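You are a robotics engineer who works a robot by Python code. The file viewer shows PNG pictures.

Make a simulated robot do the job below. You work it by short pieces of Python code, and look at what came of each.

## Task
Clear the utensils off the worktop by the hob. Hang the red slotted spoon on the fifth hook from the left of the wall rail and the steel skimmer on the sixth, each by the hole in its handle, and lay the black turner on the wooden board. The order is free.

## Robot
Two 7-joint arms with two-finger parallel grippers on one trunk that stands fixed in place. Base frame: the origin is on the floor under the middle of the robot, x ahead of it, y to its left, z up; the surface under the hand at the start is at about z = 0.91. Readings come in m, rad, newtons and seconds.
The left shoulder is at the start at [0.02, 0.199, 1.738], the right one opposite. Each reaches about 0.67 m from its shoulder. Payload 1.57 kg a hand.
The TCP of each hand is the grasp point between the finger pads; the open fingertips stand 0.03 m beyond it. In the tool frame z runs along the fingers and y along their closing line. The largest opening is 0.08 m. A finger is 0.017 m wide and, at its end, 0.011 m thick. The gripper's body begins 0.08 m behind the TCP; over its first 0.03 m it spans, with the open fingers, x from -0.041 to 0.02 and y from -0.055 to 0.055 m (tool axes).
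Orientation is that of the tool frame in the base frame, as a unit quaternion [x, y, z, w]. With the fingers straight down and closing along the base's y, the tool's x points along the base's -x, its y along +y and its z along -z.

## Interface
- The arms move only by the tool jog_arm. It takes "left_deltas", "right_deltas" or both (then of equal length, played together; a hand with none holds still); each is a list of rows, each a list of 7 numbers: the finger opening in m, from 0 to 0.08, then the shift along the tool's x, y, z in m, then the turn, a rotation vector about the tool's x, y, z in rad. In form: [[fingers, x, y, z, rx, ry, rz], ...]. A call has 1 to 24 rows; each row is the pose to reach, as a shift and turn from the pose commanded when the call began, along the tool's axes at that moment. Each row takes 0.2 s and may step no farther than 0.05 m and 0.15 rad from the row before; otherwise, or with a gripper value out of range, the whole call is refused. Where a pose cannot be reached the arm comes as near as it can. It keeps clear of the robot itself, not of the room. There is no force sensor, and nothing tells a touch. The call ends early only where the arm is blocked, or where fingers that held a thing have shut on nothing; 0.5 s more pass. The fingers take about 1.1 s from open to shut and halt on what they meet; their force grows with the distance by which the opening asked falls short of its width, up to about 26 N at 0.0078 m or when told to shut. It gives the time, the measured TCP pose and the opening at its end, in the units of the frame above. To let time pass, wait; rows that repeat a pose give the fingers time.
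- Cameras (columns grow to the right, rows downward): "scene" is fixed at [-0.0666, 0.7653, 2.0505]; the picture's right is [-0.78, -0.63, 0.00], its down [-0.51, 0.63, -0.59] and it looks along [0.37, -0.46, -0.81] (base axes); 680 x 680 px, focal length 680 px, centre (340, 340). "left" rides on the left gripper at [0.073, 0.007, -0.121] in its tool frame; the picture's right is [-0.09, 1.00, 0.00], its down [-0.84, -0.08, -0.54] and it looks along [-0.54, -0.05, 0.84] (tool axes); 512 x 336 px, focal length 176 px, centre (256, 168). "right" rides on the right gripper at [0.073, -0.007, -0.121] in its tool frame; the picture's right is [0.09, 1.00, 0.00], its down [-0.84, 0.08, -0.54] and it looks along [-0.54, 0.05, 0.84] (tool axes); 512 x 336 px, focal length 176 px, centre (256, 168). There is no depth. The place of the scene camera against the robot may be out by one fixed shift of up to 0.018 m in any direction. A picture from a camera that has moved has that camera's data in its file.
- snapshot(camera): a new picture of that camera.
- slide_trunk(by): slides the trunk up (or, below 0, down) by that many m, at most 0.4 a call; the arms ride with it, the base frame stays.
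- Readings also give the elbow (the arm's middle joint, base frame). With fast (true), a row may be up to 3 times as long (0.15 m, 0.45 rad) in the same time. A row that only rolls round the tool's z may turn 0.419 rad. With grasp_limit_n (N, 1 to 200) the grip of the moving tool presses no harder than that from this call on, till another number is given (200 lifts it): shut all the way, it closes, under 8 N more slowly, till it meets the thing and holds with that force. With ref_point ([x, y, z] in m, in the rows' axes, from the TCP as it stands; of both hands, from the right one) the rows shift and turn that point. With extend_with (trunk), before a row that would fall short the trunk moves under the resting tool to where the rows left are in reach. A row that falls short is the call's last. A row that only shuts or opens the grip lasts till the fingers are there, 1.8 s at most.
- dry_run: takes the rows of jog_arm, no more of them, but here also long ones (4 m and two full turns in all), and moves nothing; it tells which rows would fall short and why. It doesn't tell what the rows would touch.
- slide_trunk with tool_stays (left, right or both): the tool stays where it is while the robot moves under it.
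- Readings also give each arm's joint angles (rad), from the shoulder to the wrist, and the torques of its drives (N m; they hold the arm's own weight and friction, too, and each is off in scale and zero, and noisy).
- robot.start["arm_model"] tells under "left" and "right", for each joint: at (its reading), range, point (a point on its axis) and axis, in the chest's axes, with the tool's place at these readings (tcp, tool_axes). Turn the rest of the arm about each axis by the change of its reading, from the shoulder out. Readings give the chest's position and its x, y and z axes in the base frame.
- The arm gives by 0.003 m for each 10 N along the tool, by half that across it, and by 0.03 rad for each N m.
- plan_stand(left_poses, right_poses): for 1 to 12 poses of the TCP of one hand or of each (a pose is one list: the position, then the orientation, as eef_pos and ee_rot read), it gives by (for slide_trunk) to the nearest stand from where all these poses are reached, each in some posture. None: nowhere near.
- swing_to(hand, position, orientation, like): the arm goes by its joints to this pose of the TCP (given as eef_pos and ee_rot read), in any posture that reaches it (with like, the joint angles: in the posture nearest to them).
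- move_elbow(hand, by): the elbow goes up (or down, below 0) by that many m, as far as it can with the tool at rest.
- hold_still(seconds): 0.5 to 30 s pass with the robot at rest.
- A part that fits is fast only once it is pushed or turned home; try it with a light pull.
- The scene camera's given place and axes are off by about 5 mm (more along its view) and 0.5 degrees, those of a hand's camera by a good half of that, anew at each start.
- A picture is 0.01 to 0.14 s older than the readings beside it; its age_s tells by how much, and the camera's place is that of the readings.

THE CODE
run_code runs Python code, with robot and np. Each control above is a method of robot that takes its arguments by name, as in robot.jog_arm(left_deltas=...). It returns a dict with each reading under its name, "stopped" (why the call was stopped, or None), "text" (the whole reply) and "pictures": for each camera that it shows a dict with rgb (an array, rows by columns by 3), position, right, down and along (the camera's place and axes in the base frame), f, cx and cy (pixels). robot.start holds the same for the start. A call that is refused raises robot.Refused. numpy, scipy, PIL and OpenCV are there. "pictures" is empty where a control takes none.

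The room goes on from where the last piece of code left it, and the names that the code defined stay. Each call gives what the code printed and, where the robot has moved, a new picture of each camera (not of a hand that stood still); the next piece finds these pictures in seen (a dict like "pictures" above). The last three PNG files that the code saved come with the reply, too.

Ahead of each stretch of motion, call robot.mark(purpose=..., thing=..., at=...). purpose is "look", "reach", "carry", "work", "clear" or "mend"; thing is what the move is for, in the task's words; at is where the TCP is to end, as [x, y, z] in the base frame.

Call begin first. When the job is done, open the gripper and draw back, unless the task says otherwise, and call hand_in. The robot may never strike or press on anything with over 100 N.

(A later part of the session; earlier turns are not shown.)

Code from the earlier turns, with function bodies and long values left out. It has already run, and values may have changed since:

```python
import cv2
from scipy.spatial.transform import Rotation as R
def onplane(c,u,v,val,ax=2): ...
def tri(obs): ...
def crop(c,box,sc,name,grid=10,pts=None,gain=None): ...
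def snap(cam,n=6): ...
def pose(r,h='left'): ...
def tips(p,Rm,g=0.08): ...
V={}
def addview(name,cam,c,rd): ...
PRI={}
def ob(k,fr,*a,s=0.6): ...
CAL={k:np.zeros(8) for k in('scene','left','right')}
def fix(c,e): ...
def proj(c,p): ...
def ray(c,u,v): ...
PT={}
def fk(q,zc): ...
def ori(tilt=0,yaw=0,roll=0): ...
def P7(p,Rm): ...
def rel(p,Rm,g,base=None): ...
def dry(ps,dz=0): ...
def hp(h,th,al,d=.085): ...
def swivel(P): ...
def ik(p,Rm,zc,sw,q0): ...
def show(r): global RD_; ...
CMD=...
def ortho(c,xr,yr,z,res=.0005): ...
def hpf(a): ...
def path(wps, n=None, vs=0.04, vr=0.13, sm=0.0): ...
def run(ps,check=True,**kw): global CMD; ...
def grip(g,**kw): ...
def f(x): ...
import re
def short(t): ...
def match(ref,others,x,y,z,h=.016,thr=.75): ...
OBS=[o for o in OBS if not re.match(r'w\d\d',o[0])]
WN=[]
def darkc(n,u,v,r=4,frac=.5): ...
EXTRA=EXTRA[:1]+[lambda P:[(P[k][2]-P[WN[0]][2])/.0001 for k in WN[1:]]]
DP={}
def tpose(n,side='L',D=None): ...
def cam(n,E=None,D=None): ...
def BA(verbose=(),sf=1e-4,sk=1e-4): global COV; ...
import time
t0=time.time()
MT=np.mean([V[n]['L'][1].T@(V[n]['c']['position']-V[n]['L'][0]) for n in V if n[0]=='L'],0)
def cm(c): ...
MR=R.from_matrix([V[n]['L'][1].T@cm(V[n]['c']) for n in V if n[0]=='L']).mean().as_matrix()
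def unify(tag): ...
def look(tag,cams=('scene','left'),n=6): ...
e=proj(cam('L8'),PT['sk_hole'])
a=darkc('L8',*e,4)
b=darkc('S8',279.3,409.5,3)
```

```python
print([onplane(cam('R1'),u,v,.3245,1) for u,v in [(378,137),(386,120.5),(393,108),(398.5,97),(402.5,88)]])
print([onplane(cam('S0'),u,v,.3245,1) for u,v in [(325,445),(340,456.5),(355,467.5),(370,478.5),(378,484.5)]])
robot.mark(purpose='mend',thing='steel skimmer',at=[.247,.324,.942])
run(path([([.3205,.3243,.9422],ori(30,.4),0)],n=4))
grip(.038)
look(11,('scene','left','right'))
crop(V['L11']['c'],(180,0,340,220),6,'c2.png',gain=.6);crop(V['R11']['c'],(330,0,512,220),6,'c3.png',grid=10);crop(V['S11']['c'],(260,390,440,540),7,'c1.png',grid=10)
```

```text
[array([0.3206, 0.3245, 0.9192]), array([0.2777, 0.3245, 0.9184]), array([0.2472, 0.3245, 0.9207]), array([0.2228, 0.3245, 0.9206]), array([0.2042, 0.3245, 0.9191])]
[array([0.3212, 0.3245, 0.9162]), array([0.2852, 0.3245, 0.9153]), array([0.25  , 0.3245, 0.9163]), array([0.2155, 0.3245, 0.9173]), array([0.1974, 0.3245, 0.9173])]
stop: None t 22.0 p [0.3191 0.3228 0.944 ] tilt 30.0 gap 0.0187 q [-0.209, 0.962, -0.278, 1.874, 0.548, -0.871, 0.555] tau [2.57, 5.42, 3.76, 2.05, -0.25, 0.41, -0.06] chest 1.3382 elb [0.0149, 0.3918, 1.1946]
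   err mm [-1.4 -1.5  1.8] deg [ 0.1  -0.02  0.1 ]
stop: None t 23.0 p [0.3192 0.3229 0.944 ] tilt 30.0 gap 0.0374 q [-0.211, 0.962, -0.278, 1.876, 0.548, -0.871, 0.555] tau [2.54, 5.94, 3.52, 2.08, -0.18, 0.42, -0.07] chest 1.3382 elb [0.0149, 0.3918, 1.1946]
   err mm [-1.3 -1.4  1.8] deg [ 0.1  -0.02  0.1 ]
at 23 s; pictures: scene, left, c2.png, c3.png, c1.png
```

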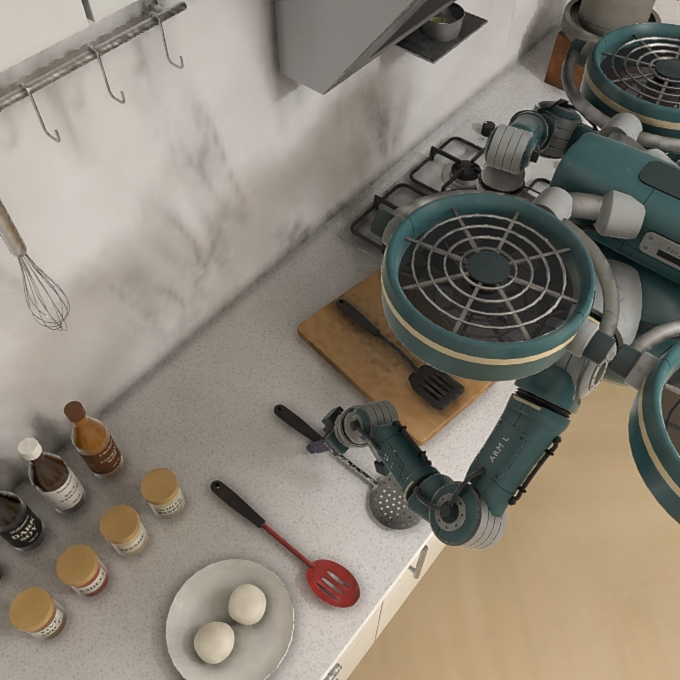

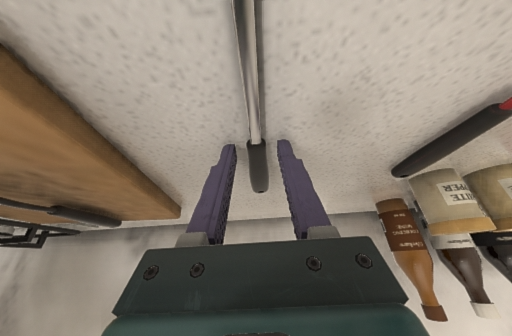

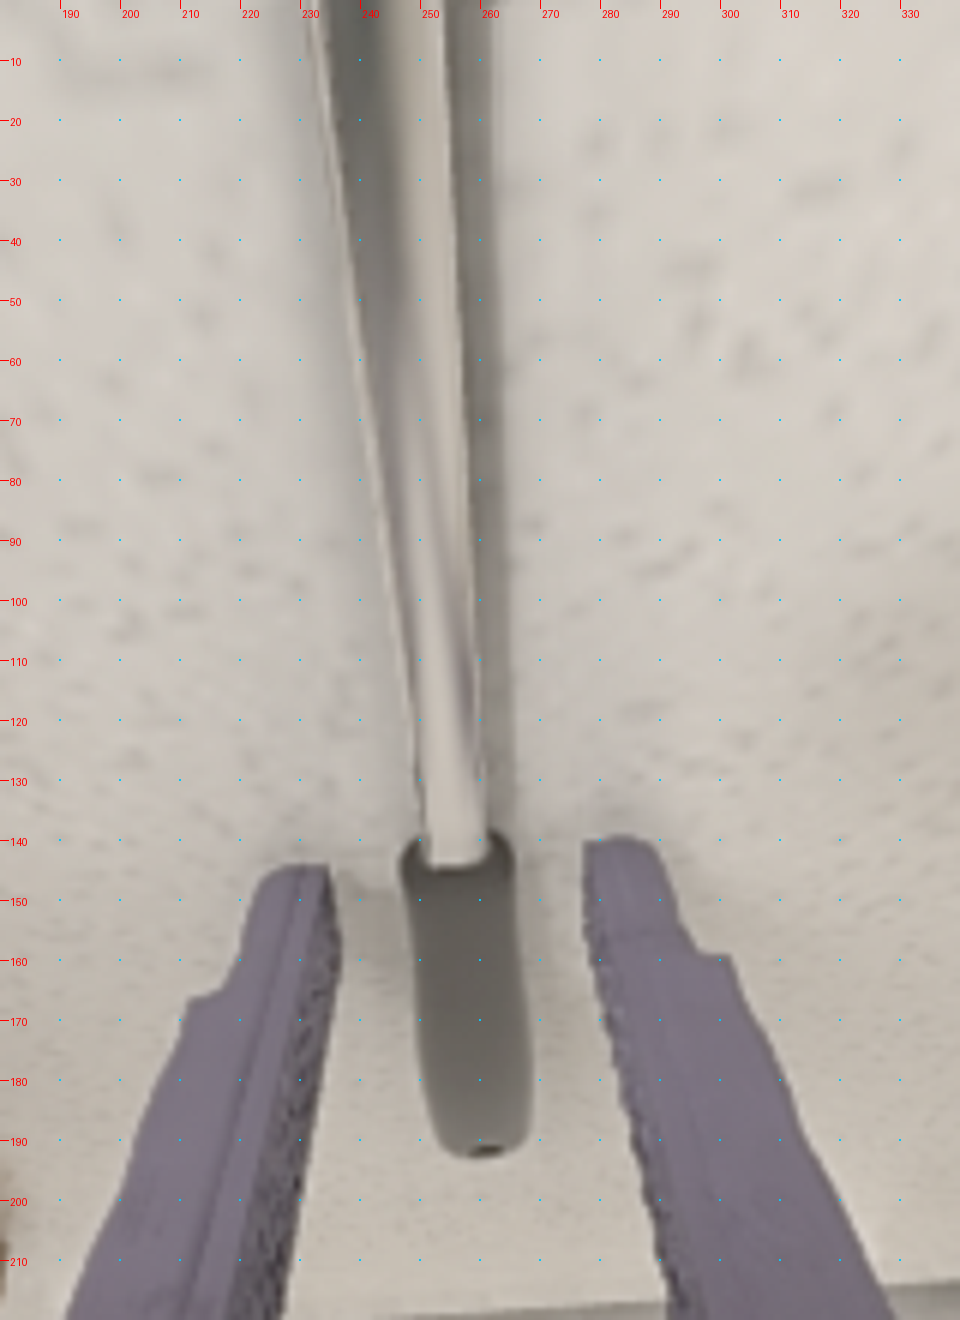

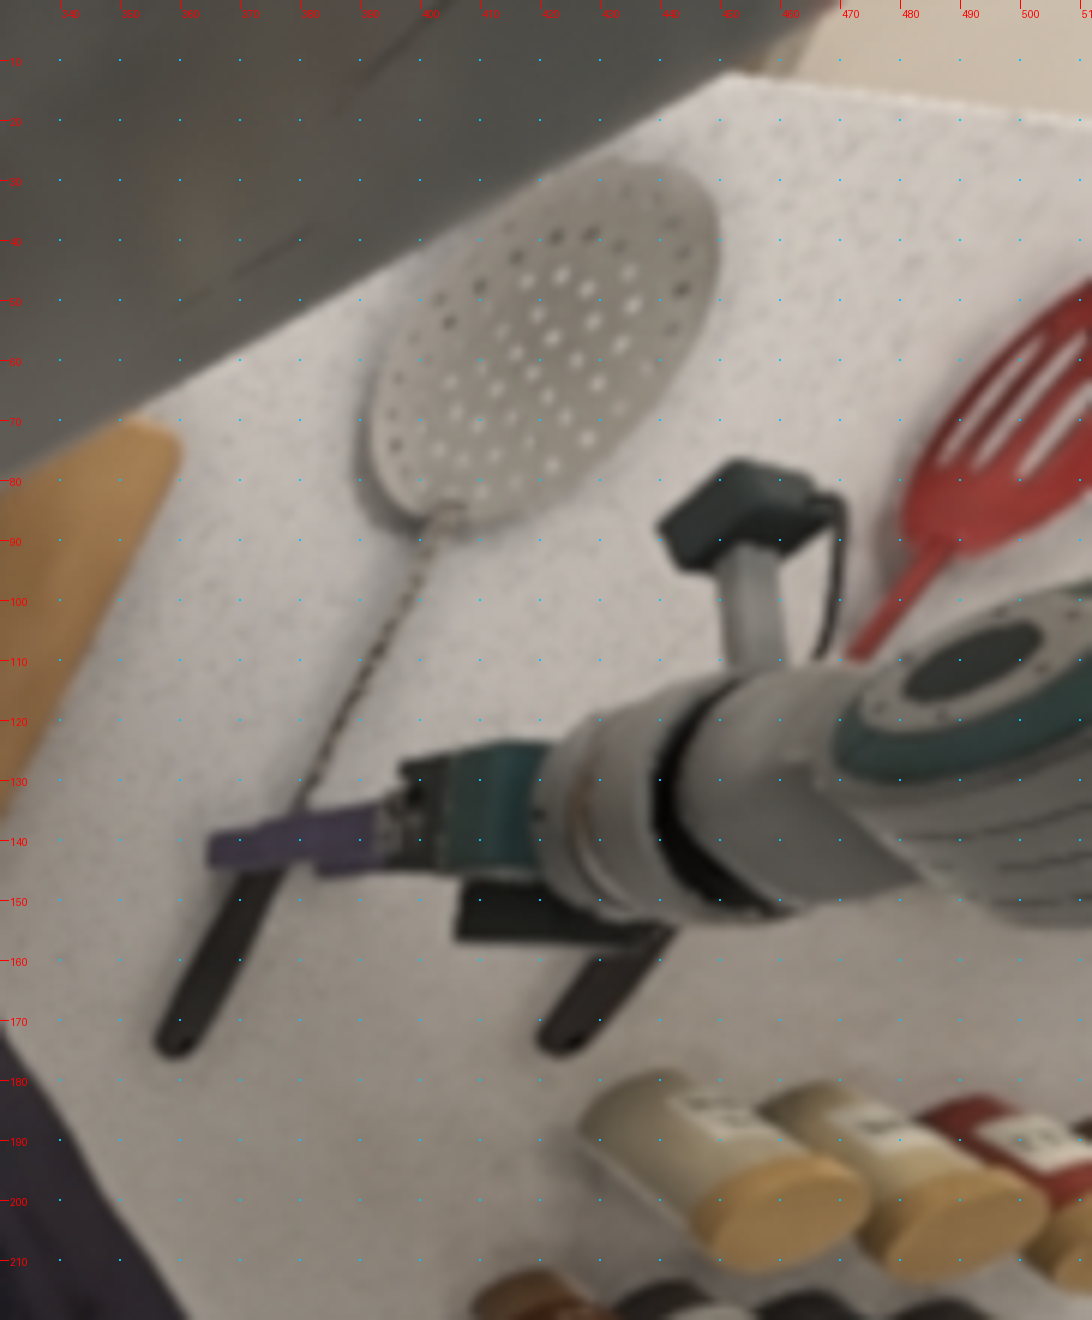

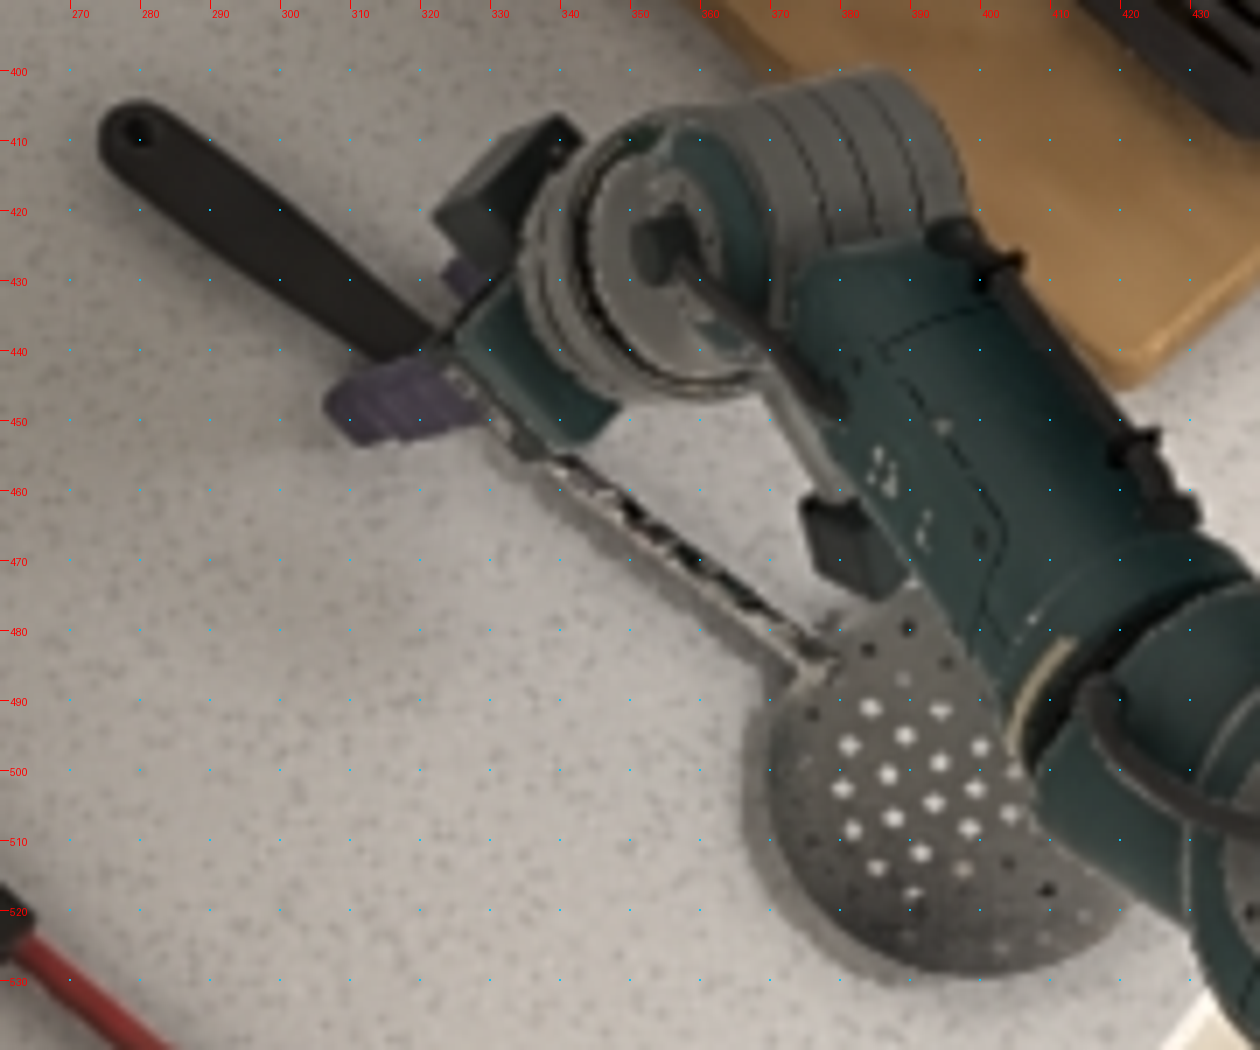

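```python
for n in('L8','L11'):
    for k in WN:
        o=match('S0',[n],*PT[k][:2],PT[k][2],thr=.7)
        if len(o)>1: OBS.append((k,'W',n,*(np.array(o[1][1:])),.3))
ob('sk_hole','W','L8',262.2,193.4,s=.35)
BA(['sk','w00'])
c=cam('L11');print(tpose('L11')[0],tpose('L8')[0],[onplane(c,*a) for a in((242.7,0,.9185),(250,70,.9185),(255.7,141,.919),(260.8,191.6,.9247))])
run(path([([.28,.3245,.952],ori(25,0),.038),([.246,.3248,.9415],ori(20,0),.034)],n=5,sm=.1))
look(12,('scene','left'))
c=cam('L12');crop(V['L12']['c'],(200,100,320,250),8,'c1.png',gain=.6,pts=[proj(c,PT['sk_hole']),proj(c,PT['sk_neck'])])
b=darkc('S12',279.3,409,3);print(b,darkc('S11',279.3,409,3))
if np.hypot(b[0]-279.3,b[1]-409)<1:
    grip(0.0)
    look(13,('scene','left','right'))
    crop(V['L13']['c'],(200,100,320,250),8,'c2.png',gain=.6);crop(V['R13']['c'],(330,0,512,220),6,'c3.png',grid=10)
```

```text
scene [ 0.0033 -0.0042  0.0023 -0.002   0.0007 -0.0065 -0.      0.    ] +- [0.0015 0.0017 0.0019 0.0015 0.0014 0.0017 0.0001 0.0001]
left [-0.     -0.0013  0.0015  0.0016  0.006   0.0012  0.     -0.    ] +- [0.0002 0.0005 0.0007 0.0013 0.0014 0.0014 0.0001 0.0001]
right [ 0.0006 -0.0021  0.002  -0.0051 -0.0018  0.0022 -0.     -0.    ] +- [0.0002 0.0005 0.0007 0.0021 0.0017 0.0022 0.0001 0.0001]
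sk_hole [0.4333 0.3257 0.925 ] sd [0.7 0.5 0.7] S0(0.0,0.1) L0(-0.0,0.6) L2(-0.1,-0.3) L1(-0.2,0.1) R1(0.4,0.5) L4(-0.0,-0.1) L7(-0.1,0.1) L5(0.0,0.1) L8(0.2,-0.0)
sk_neck [0.3231 0.325  0.9195] sd [0.8 0.7 1.7] S0(0.1,0.5) L0(-0.2,0.1) R0(0.2,-0.1) L2(-0.2,0.1) L1(0.1,0.3) R1(-0.1,-0.0)
w00 [0.2515 0.3709 0.91  ] sd [0.5 0.4 0.7] S0(0.0,0.0) L1(0.0,-0.0) L2(0.0,-0.0) L3(-0.0,0.0) L4(0.0,-0.0)
chi2 63.43466677831941 297
[0.3206 0.3241 0.943 ] [0.321  0.3241 0.9404] [array([0.2274, 0.3256, 0.9185]), array([0.2564, 0.3256, 0.9185]), array([0.3201, 0.3243, 0.919 ]), array([0.4333, 0.3235, 0.9247])]
stop: None t 24.3 p [0.2465 0.3259 0.9407] tilt 20.3 gap 0.0348 q [-0.499, 1.124, -0.164, 2.059, 0.623, -0.916, 0.66] tau [1.52, 4.96, 2.66, 1.64, -0.13, 0.13, -0.04] chest 1.3382 elb [-0.0079, 0.411, 1.2311]
   err mm [ 0.5  1.1 -0.8] deg [-0.13 -0.28  0.09]
(279.5916063992987, 409.29793995178613) (279.6689433507433, 409.07874648453196)
stop: None t 25.3 p [0.2459 0.3244 0.9408] tilt 20.3 gap 0.0084 q [-0.503, 1.124, -0.162, 2.063, 0.618, -0.918, 0.663] tau [2.01, 4.97, 3.15, 1.78, -0.17, 0.24, -0.05] chest 1.3382 elb [-0.0079, 0.411, 1.2311]
   err mm [-0.1 -0.4 -0.7] deg [-0.02 -0.28  0.11]
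at 25 s; pictures: scene, left, c1.png, c2.png, c3.png
```

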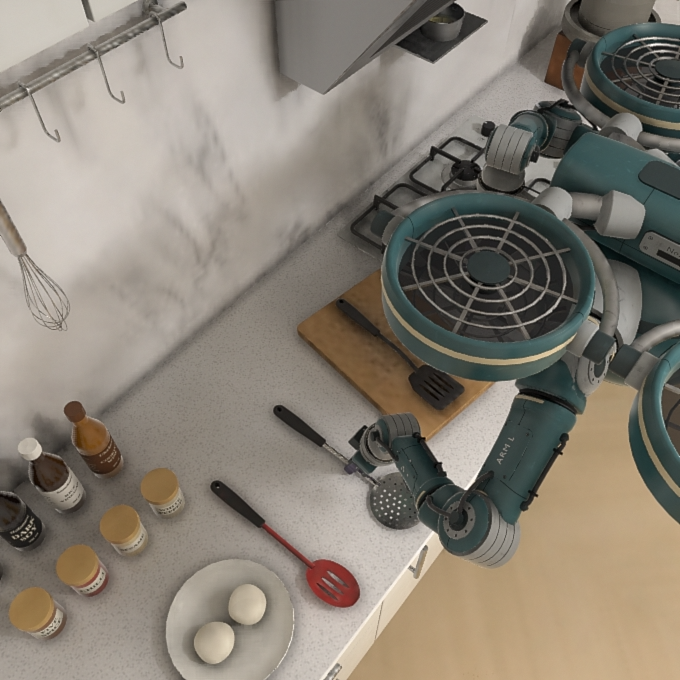

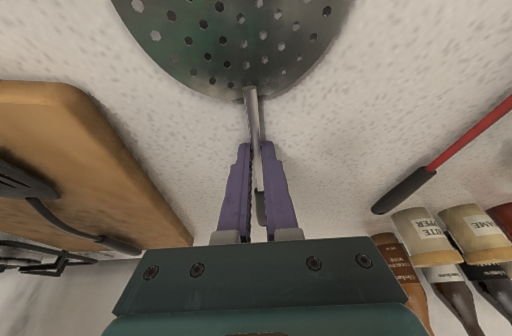

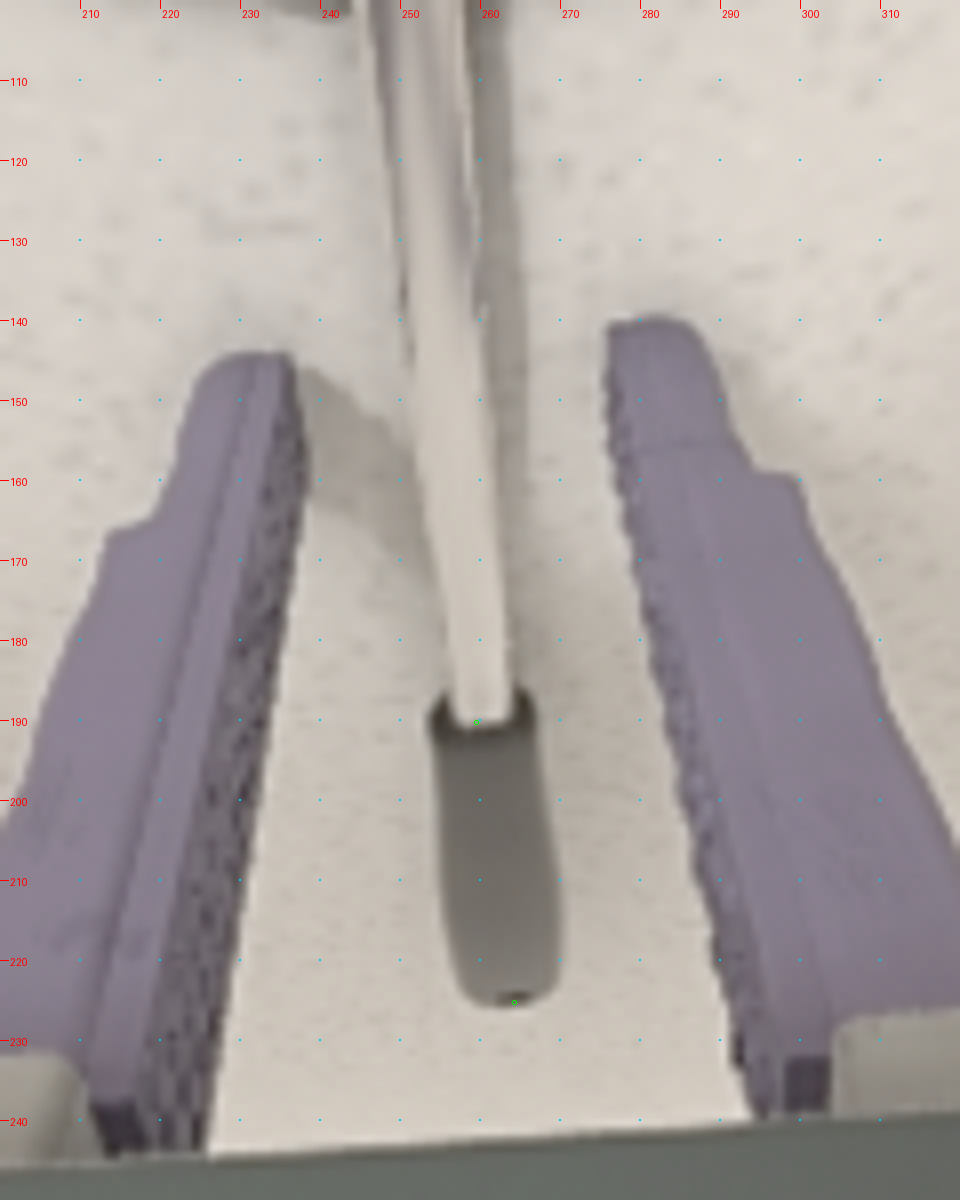

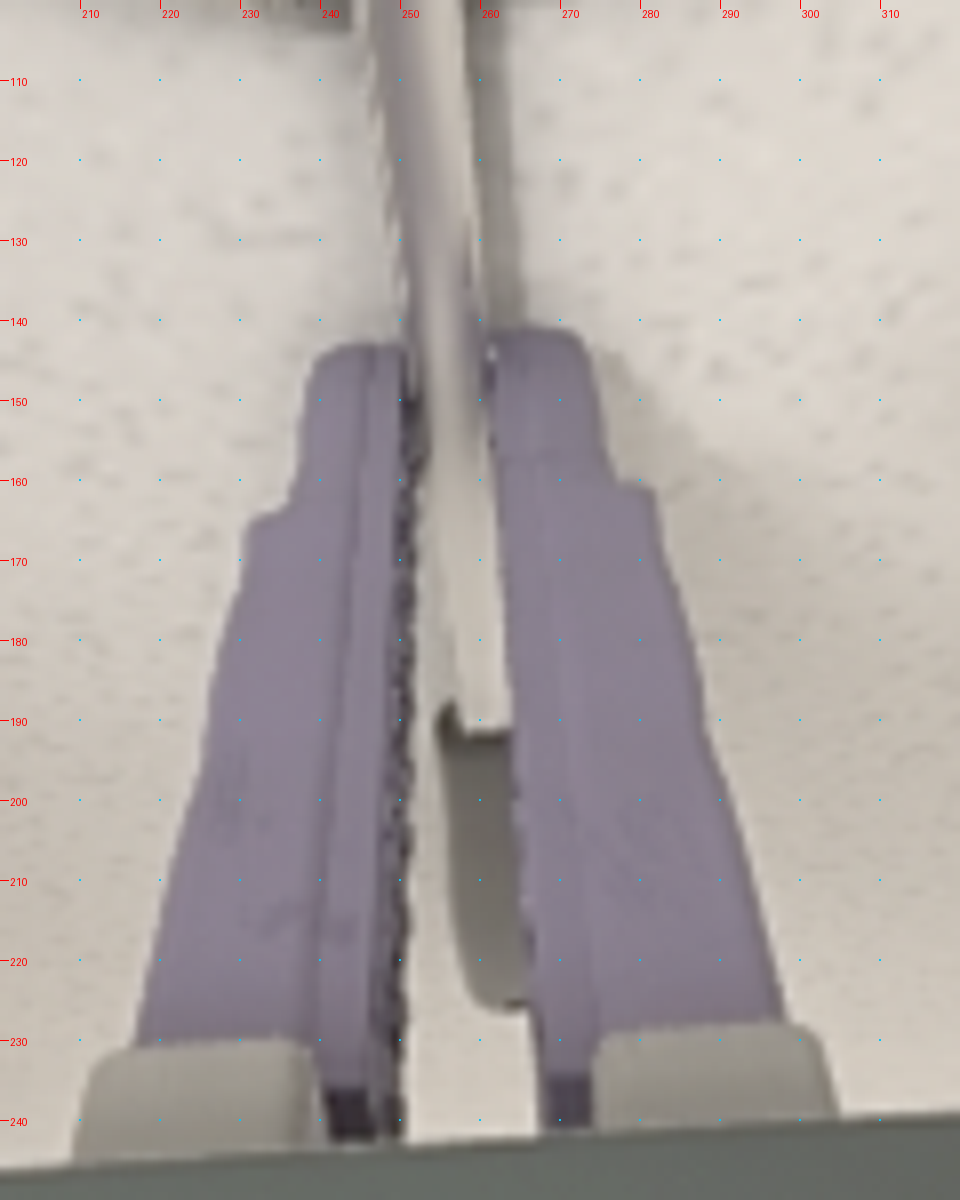

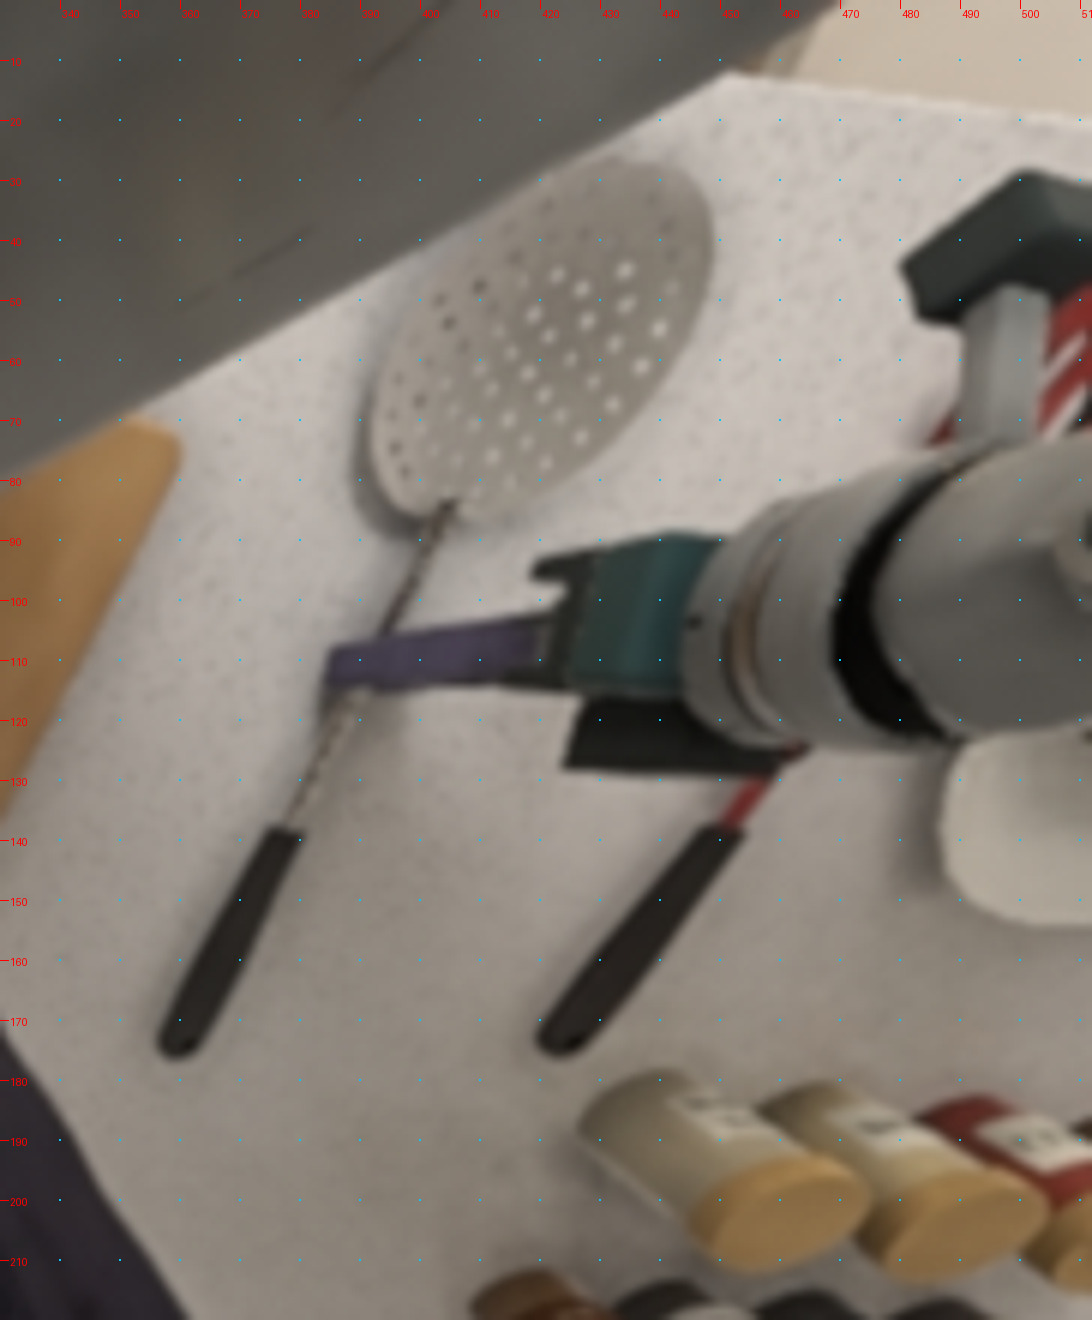

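```python
robot.mark(purpose='carry',thing='steel skimmer',at=[.61,.25,1.335])
run(path([([.26,.324,.995],ori(20),0)],n=4))
look(14,('scene','left','right'))
crop(V['L14']['c'],(200,100,320,250),8,'c2.png',gain=.6);crop(V['R14']['c'],(330,0,512,220),5,'c3.png',grid=10)
```

```text
stop: None t 26.5 p [0.26   0.3218 0.9945] tilt 20.3 gap 0.0083 q [-0.553, 1.276, 0.0, 2.208, 0.766, -1.016, 0.737] tau [2.83, 5.3, 3.65, 1.26, -0.25, 0.34, -0.09] chest 1.3382 elb [0.0078, 0.428, 1.2654]
   err mm [ 0.  -2.2 -0.5] deg [-0.04 -0.28  0.23]
at 27 s; pictures: scene, left, c2.png, c3.png
```

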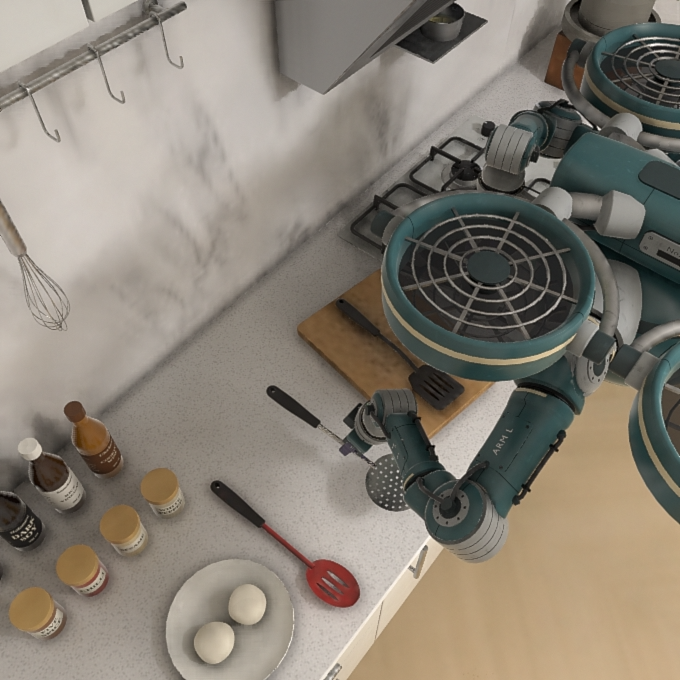

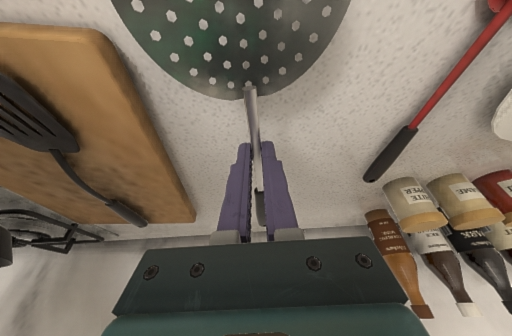

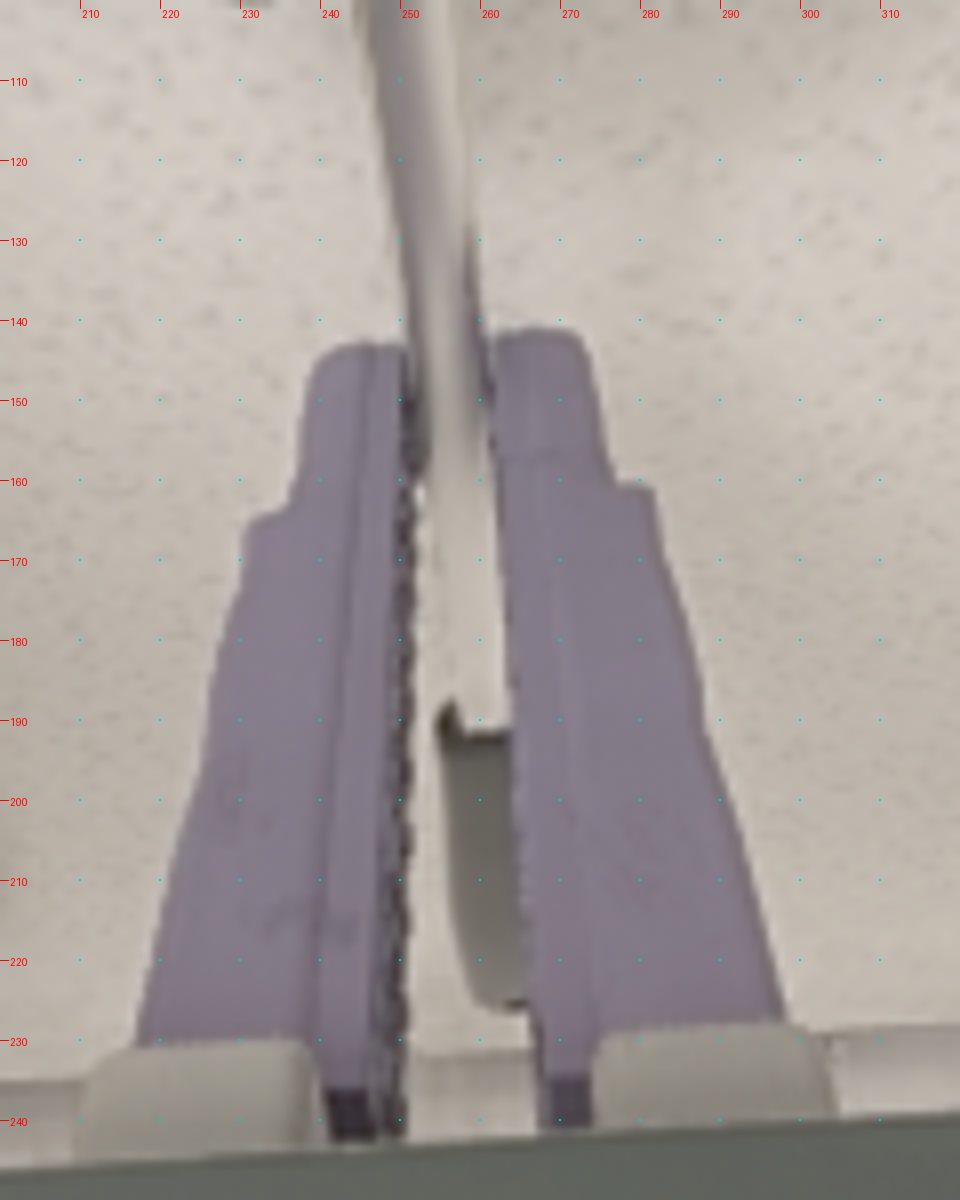

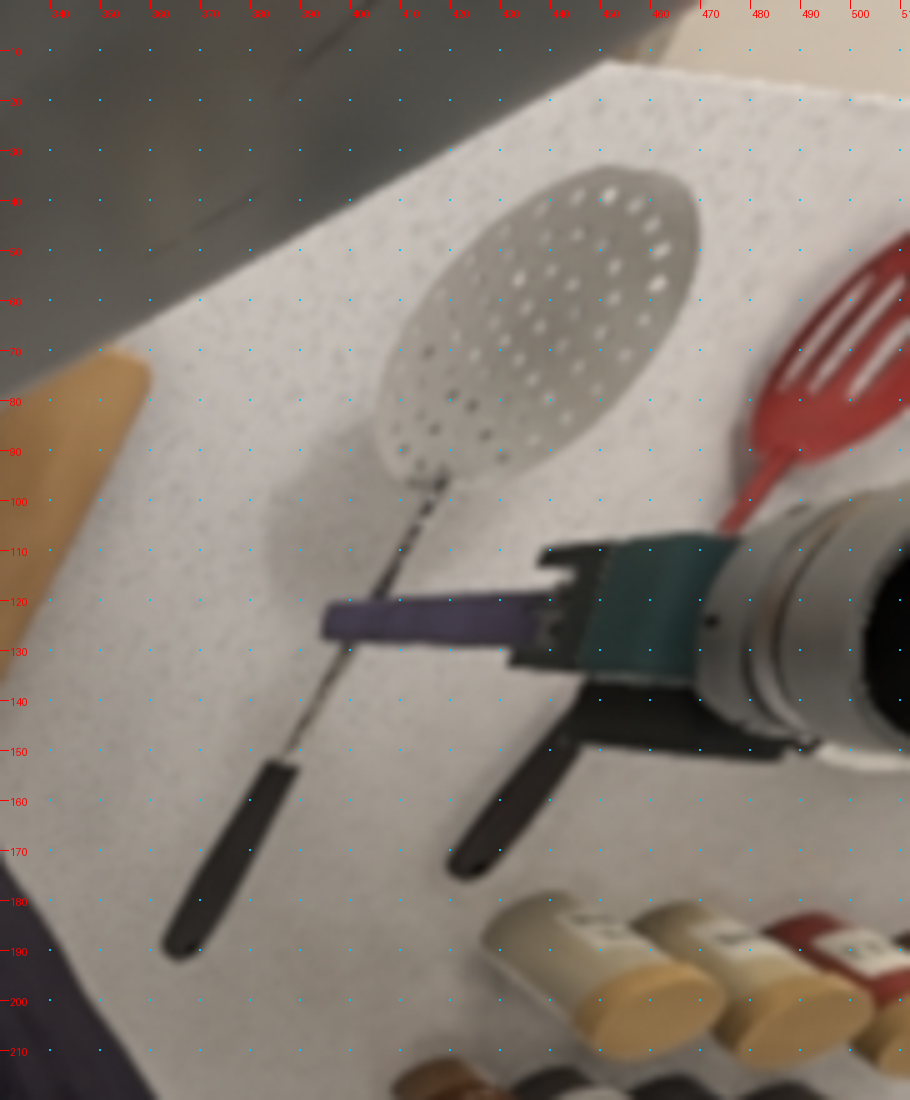

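```python
def speck(n):
    m=0
    for k in WN:
        o=match('S0',[n],*PT[k][:2],PT[k][2],thr=.7)
        if len(o)>1: OBS.append((k,'W',n,*(np.array(o[1][1:])),.3));m+=1
    print(n,m)
for n in('L12','L13','L14'): speck(n)
p,M=tpose('L13');h=M.T@(PT['sk_hole']-p);PT['H1']=h.copy();print(h)
for n in('S13','S14'):
    p,M=tpose(n);e=proj(cam(n),p+M@h);a=darkc(n,*e,3);print(n,e,a);ob('H1','L',n,*a,s=.3)
ob('H1','L','L13',265.2,225.4,'L14',265.2,225.4,s=.4)
BA(['H1','hook'])
for n in('L13','L14'):
    p,M=tpose(n);print(p,p+M@PT['H1'])
def HP(h,th,H,al,yaw=0,roll=0,t=.0053):
    # pose that puts the middle of the bore at h, the utensil tilted by th
    Rm=R.from_euler('z',yaw,degrees=True).as_matrix()@R.from_euler('y',-th,degrees=True).as_matrix()@ori(al,0,roll)
    nt=ori(al).T@np.array([0,0,1.])
    return np.array(h)-Rm@(H-t*nt),Rm
y=.251
seq=((7,[.60,y,1.558]),(7,[.621,y,1.556]),(7,[.621,y,1.533]),(20,[.622,y,1.529]),(30,[.623,y,1.527]),(40,[.624,y,1.525]),(50,[.626,y,1.523]),(60,[.628,y,1.522]),(70,[.63,y,1.521]),(80,[.632,y,1.521]),(88,[.635,y,1.52]))
for zc,i0 in ((1.737,0),(1.70,0),(1.67,0),(1.64,0),(1.52,5),(1.48,5),(1.48,6),(1.44,6),(1.40,6),(1.40,7)):
    dz=1.3372-zc
    ps=[([.38,.27,1.05],ori(25))]+[(HP(h,th,PT['H1'],20)[0]+[0,0,dz],ori(20+th)) for th,h in seq[i0:]]
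    print(zc,[0]+[s[0] for s in seq[i0:]],short(dry(ps)))
```

```text
L12 6
L13 9
L14 10
[-0.1708  0.0002  0.0802]
S13 [279.3139 409.5724] (279.35506190823014, 409.48689002184994)
S14 [272.3995 389.696 ] (272.3919658119658, 389.12188034188034)
scene [ 0.0032 -0.004   0.002  -0.0018  0.0009 -0.0064 -0.      0.    ] +- [0.0015 0.0017 0.0019 0.0014 0.0014 0.0016 0.0001 0.0001]
left [-0.     -0.0013  0.0014  0.0019  0.0057  0.0013  0.     -0.    ] +- [0.0002 0.0005 0.0007 0.0012 0.0014 0.0013 0.0001 0.0001]
right [ 0.0006 -0.0021  0.002  -0.005  -0.0018  0.0023 -0.     -0.    ] +- [0.0002 0.0005 0.0007 0.0021 0.0017 0.0022 0.0001 0.0001]
H1 [-0.1715 -0.0003  0.0807] sd [0.7 0.5 1. ] S13(-0.1,-0.4) S14(0.0,0.6) L13(-0.1,0.1) L14(-0.1,0.1)
hook4tip [0.6222 0.4498 1.5416] sd [1.9 1.2 1.4] S0(0.1,0.2) R0(-0.1,0.4)
hook4top [0.6568 0.45   1.5855] sd [3.2 2.  2.1] S0(-0.2,-0.9) R0(0.5,-1.8)
chi2 76.0673688450897 352
[0.2454 0.3251 0.9411] [0.4342 0.3251 0.9246]
[0.2595 0.3226 0.9941] [0.4483 0.323  0.9776]
1.737 [0, 7, 7, 7, 20, 30, 40, 50, 60, 70, 80, 88] row 10, 11, 12 (row 10: the arm is stretched; short by 0.023 m and 0.122 rad
1.7 [0, 7, 7, 7, 20, 30, 40, 50, 60, 70, 80, 88] row 10, 11, 12 (row 10: the arm is stretched; short by 0.006 m and 0.035 rad
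1.67 [0, 7, 7, 7, 20, 30, 40, 50, 60, 70, 80, 88] row 2, 11, 12 (row 2: the arm would meet the robot's body; short by 0.017 m and 0.0 rad
1.64 [0, 7, 7, 7, 20, 30, 40, 50, 60, 70, 80, 88] row 2, 3, 11, 12 (row 2: the arm would meet the robot's body; short by 0.053 m and 0.0 rad
1.52 [0, 40, 50, 60, 70, 80, 88] every row is in reach
1.48 [0, 40, 50, 60, 70, 80, 88] row 2 (row 2: the arm would meet the robot's body; short by 0.015 m and 0.035 rad
1.48 [0, 50, 60, 70, 80, 88] every row is in reach
1.44 [0, 50, 60, 70, 80, 88] every row is in reach
1.4 [0, 50, 60, 70, 80, 88] row 2 (row 2: the arm would meet the robot's body; short by 0.06 m and 0.157 rad
1.4 [0, 60, 70, 80, 88] every row is in reach
at 27 s; pictures: scene
```

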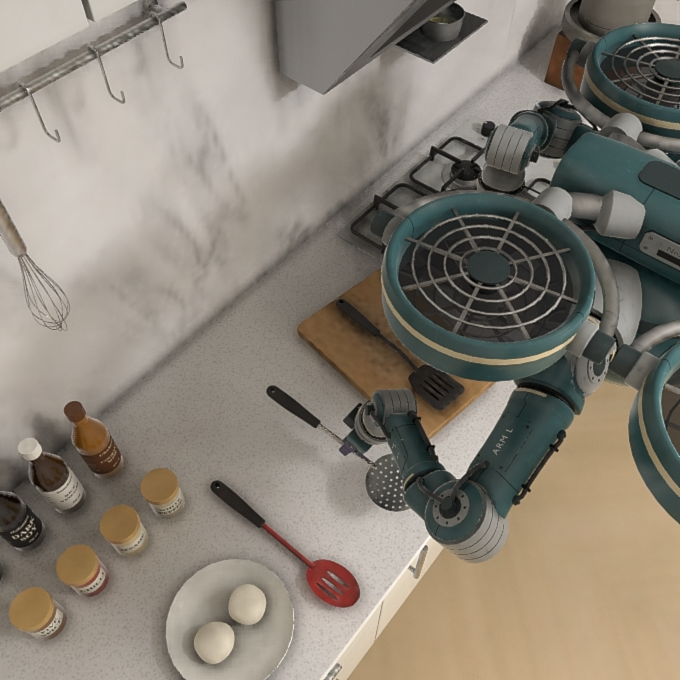

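```python
p,M=HP([.575,.251,1.50],7,PT['H1'],20)
run(path([(p-[0,0,.365],M,0)],vs=.035))
r=robot.slide_trunk(by=.365);show(r);CMD[0]=CMD[0]+[0,0,.365]
print(pose(r)[0]-CMD[0])
look(15,('scene','left','right'))
crop(V['L15']['c'],(200,130,512,336),5,'c1.png',gain=.8);crop(V['S15']['c'],(90,10,300,180),7,'c2.png',gain=.7);crop(V['R15']['c'],(280,130,512,336),6,'c3.png',grid=10)
```

```text
stop: None t 28.3 p [0.3847 0.2492 1.1342] tilt 27.2 gap 0.0083 q [0.628, 0.867, -0.442, 2.098, 0.862, -1.733, 0.679] tau [5.83, 4.07, 4.23, 1.5, -0.41, 0.53, -0.09] chest 1.3382 elb [0.1361, 0.3756, 1.2201]
   err mm [-0.3 -2.1 -0.1] deg [-0.17 -0.18 -0.28]
stop: None t 33.3 p [0.3847 0.2504 1.4987] tilt 27.2 gap 0.0083 q [0.628, 0.869, -0.442, 2.1, 0.864, -1.735, 0.681] tau [7.07, 3.49, 4.27, 1.66, -0.23, 0.38, -0.02] chest 1.7023 elb [0.1345, 0.3763, 1.5857]
[-0.0003 -0.0009 -0.0006]
at 33 s; pictures: scene, right, left, c1.png, c2.png, c3.png
```

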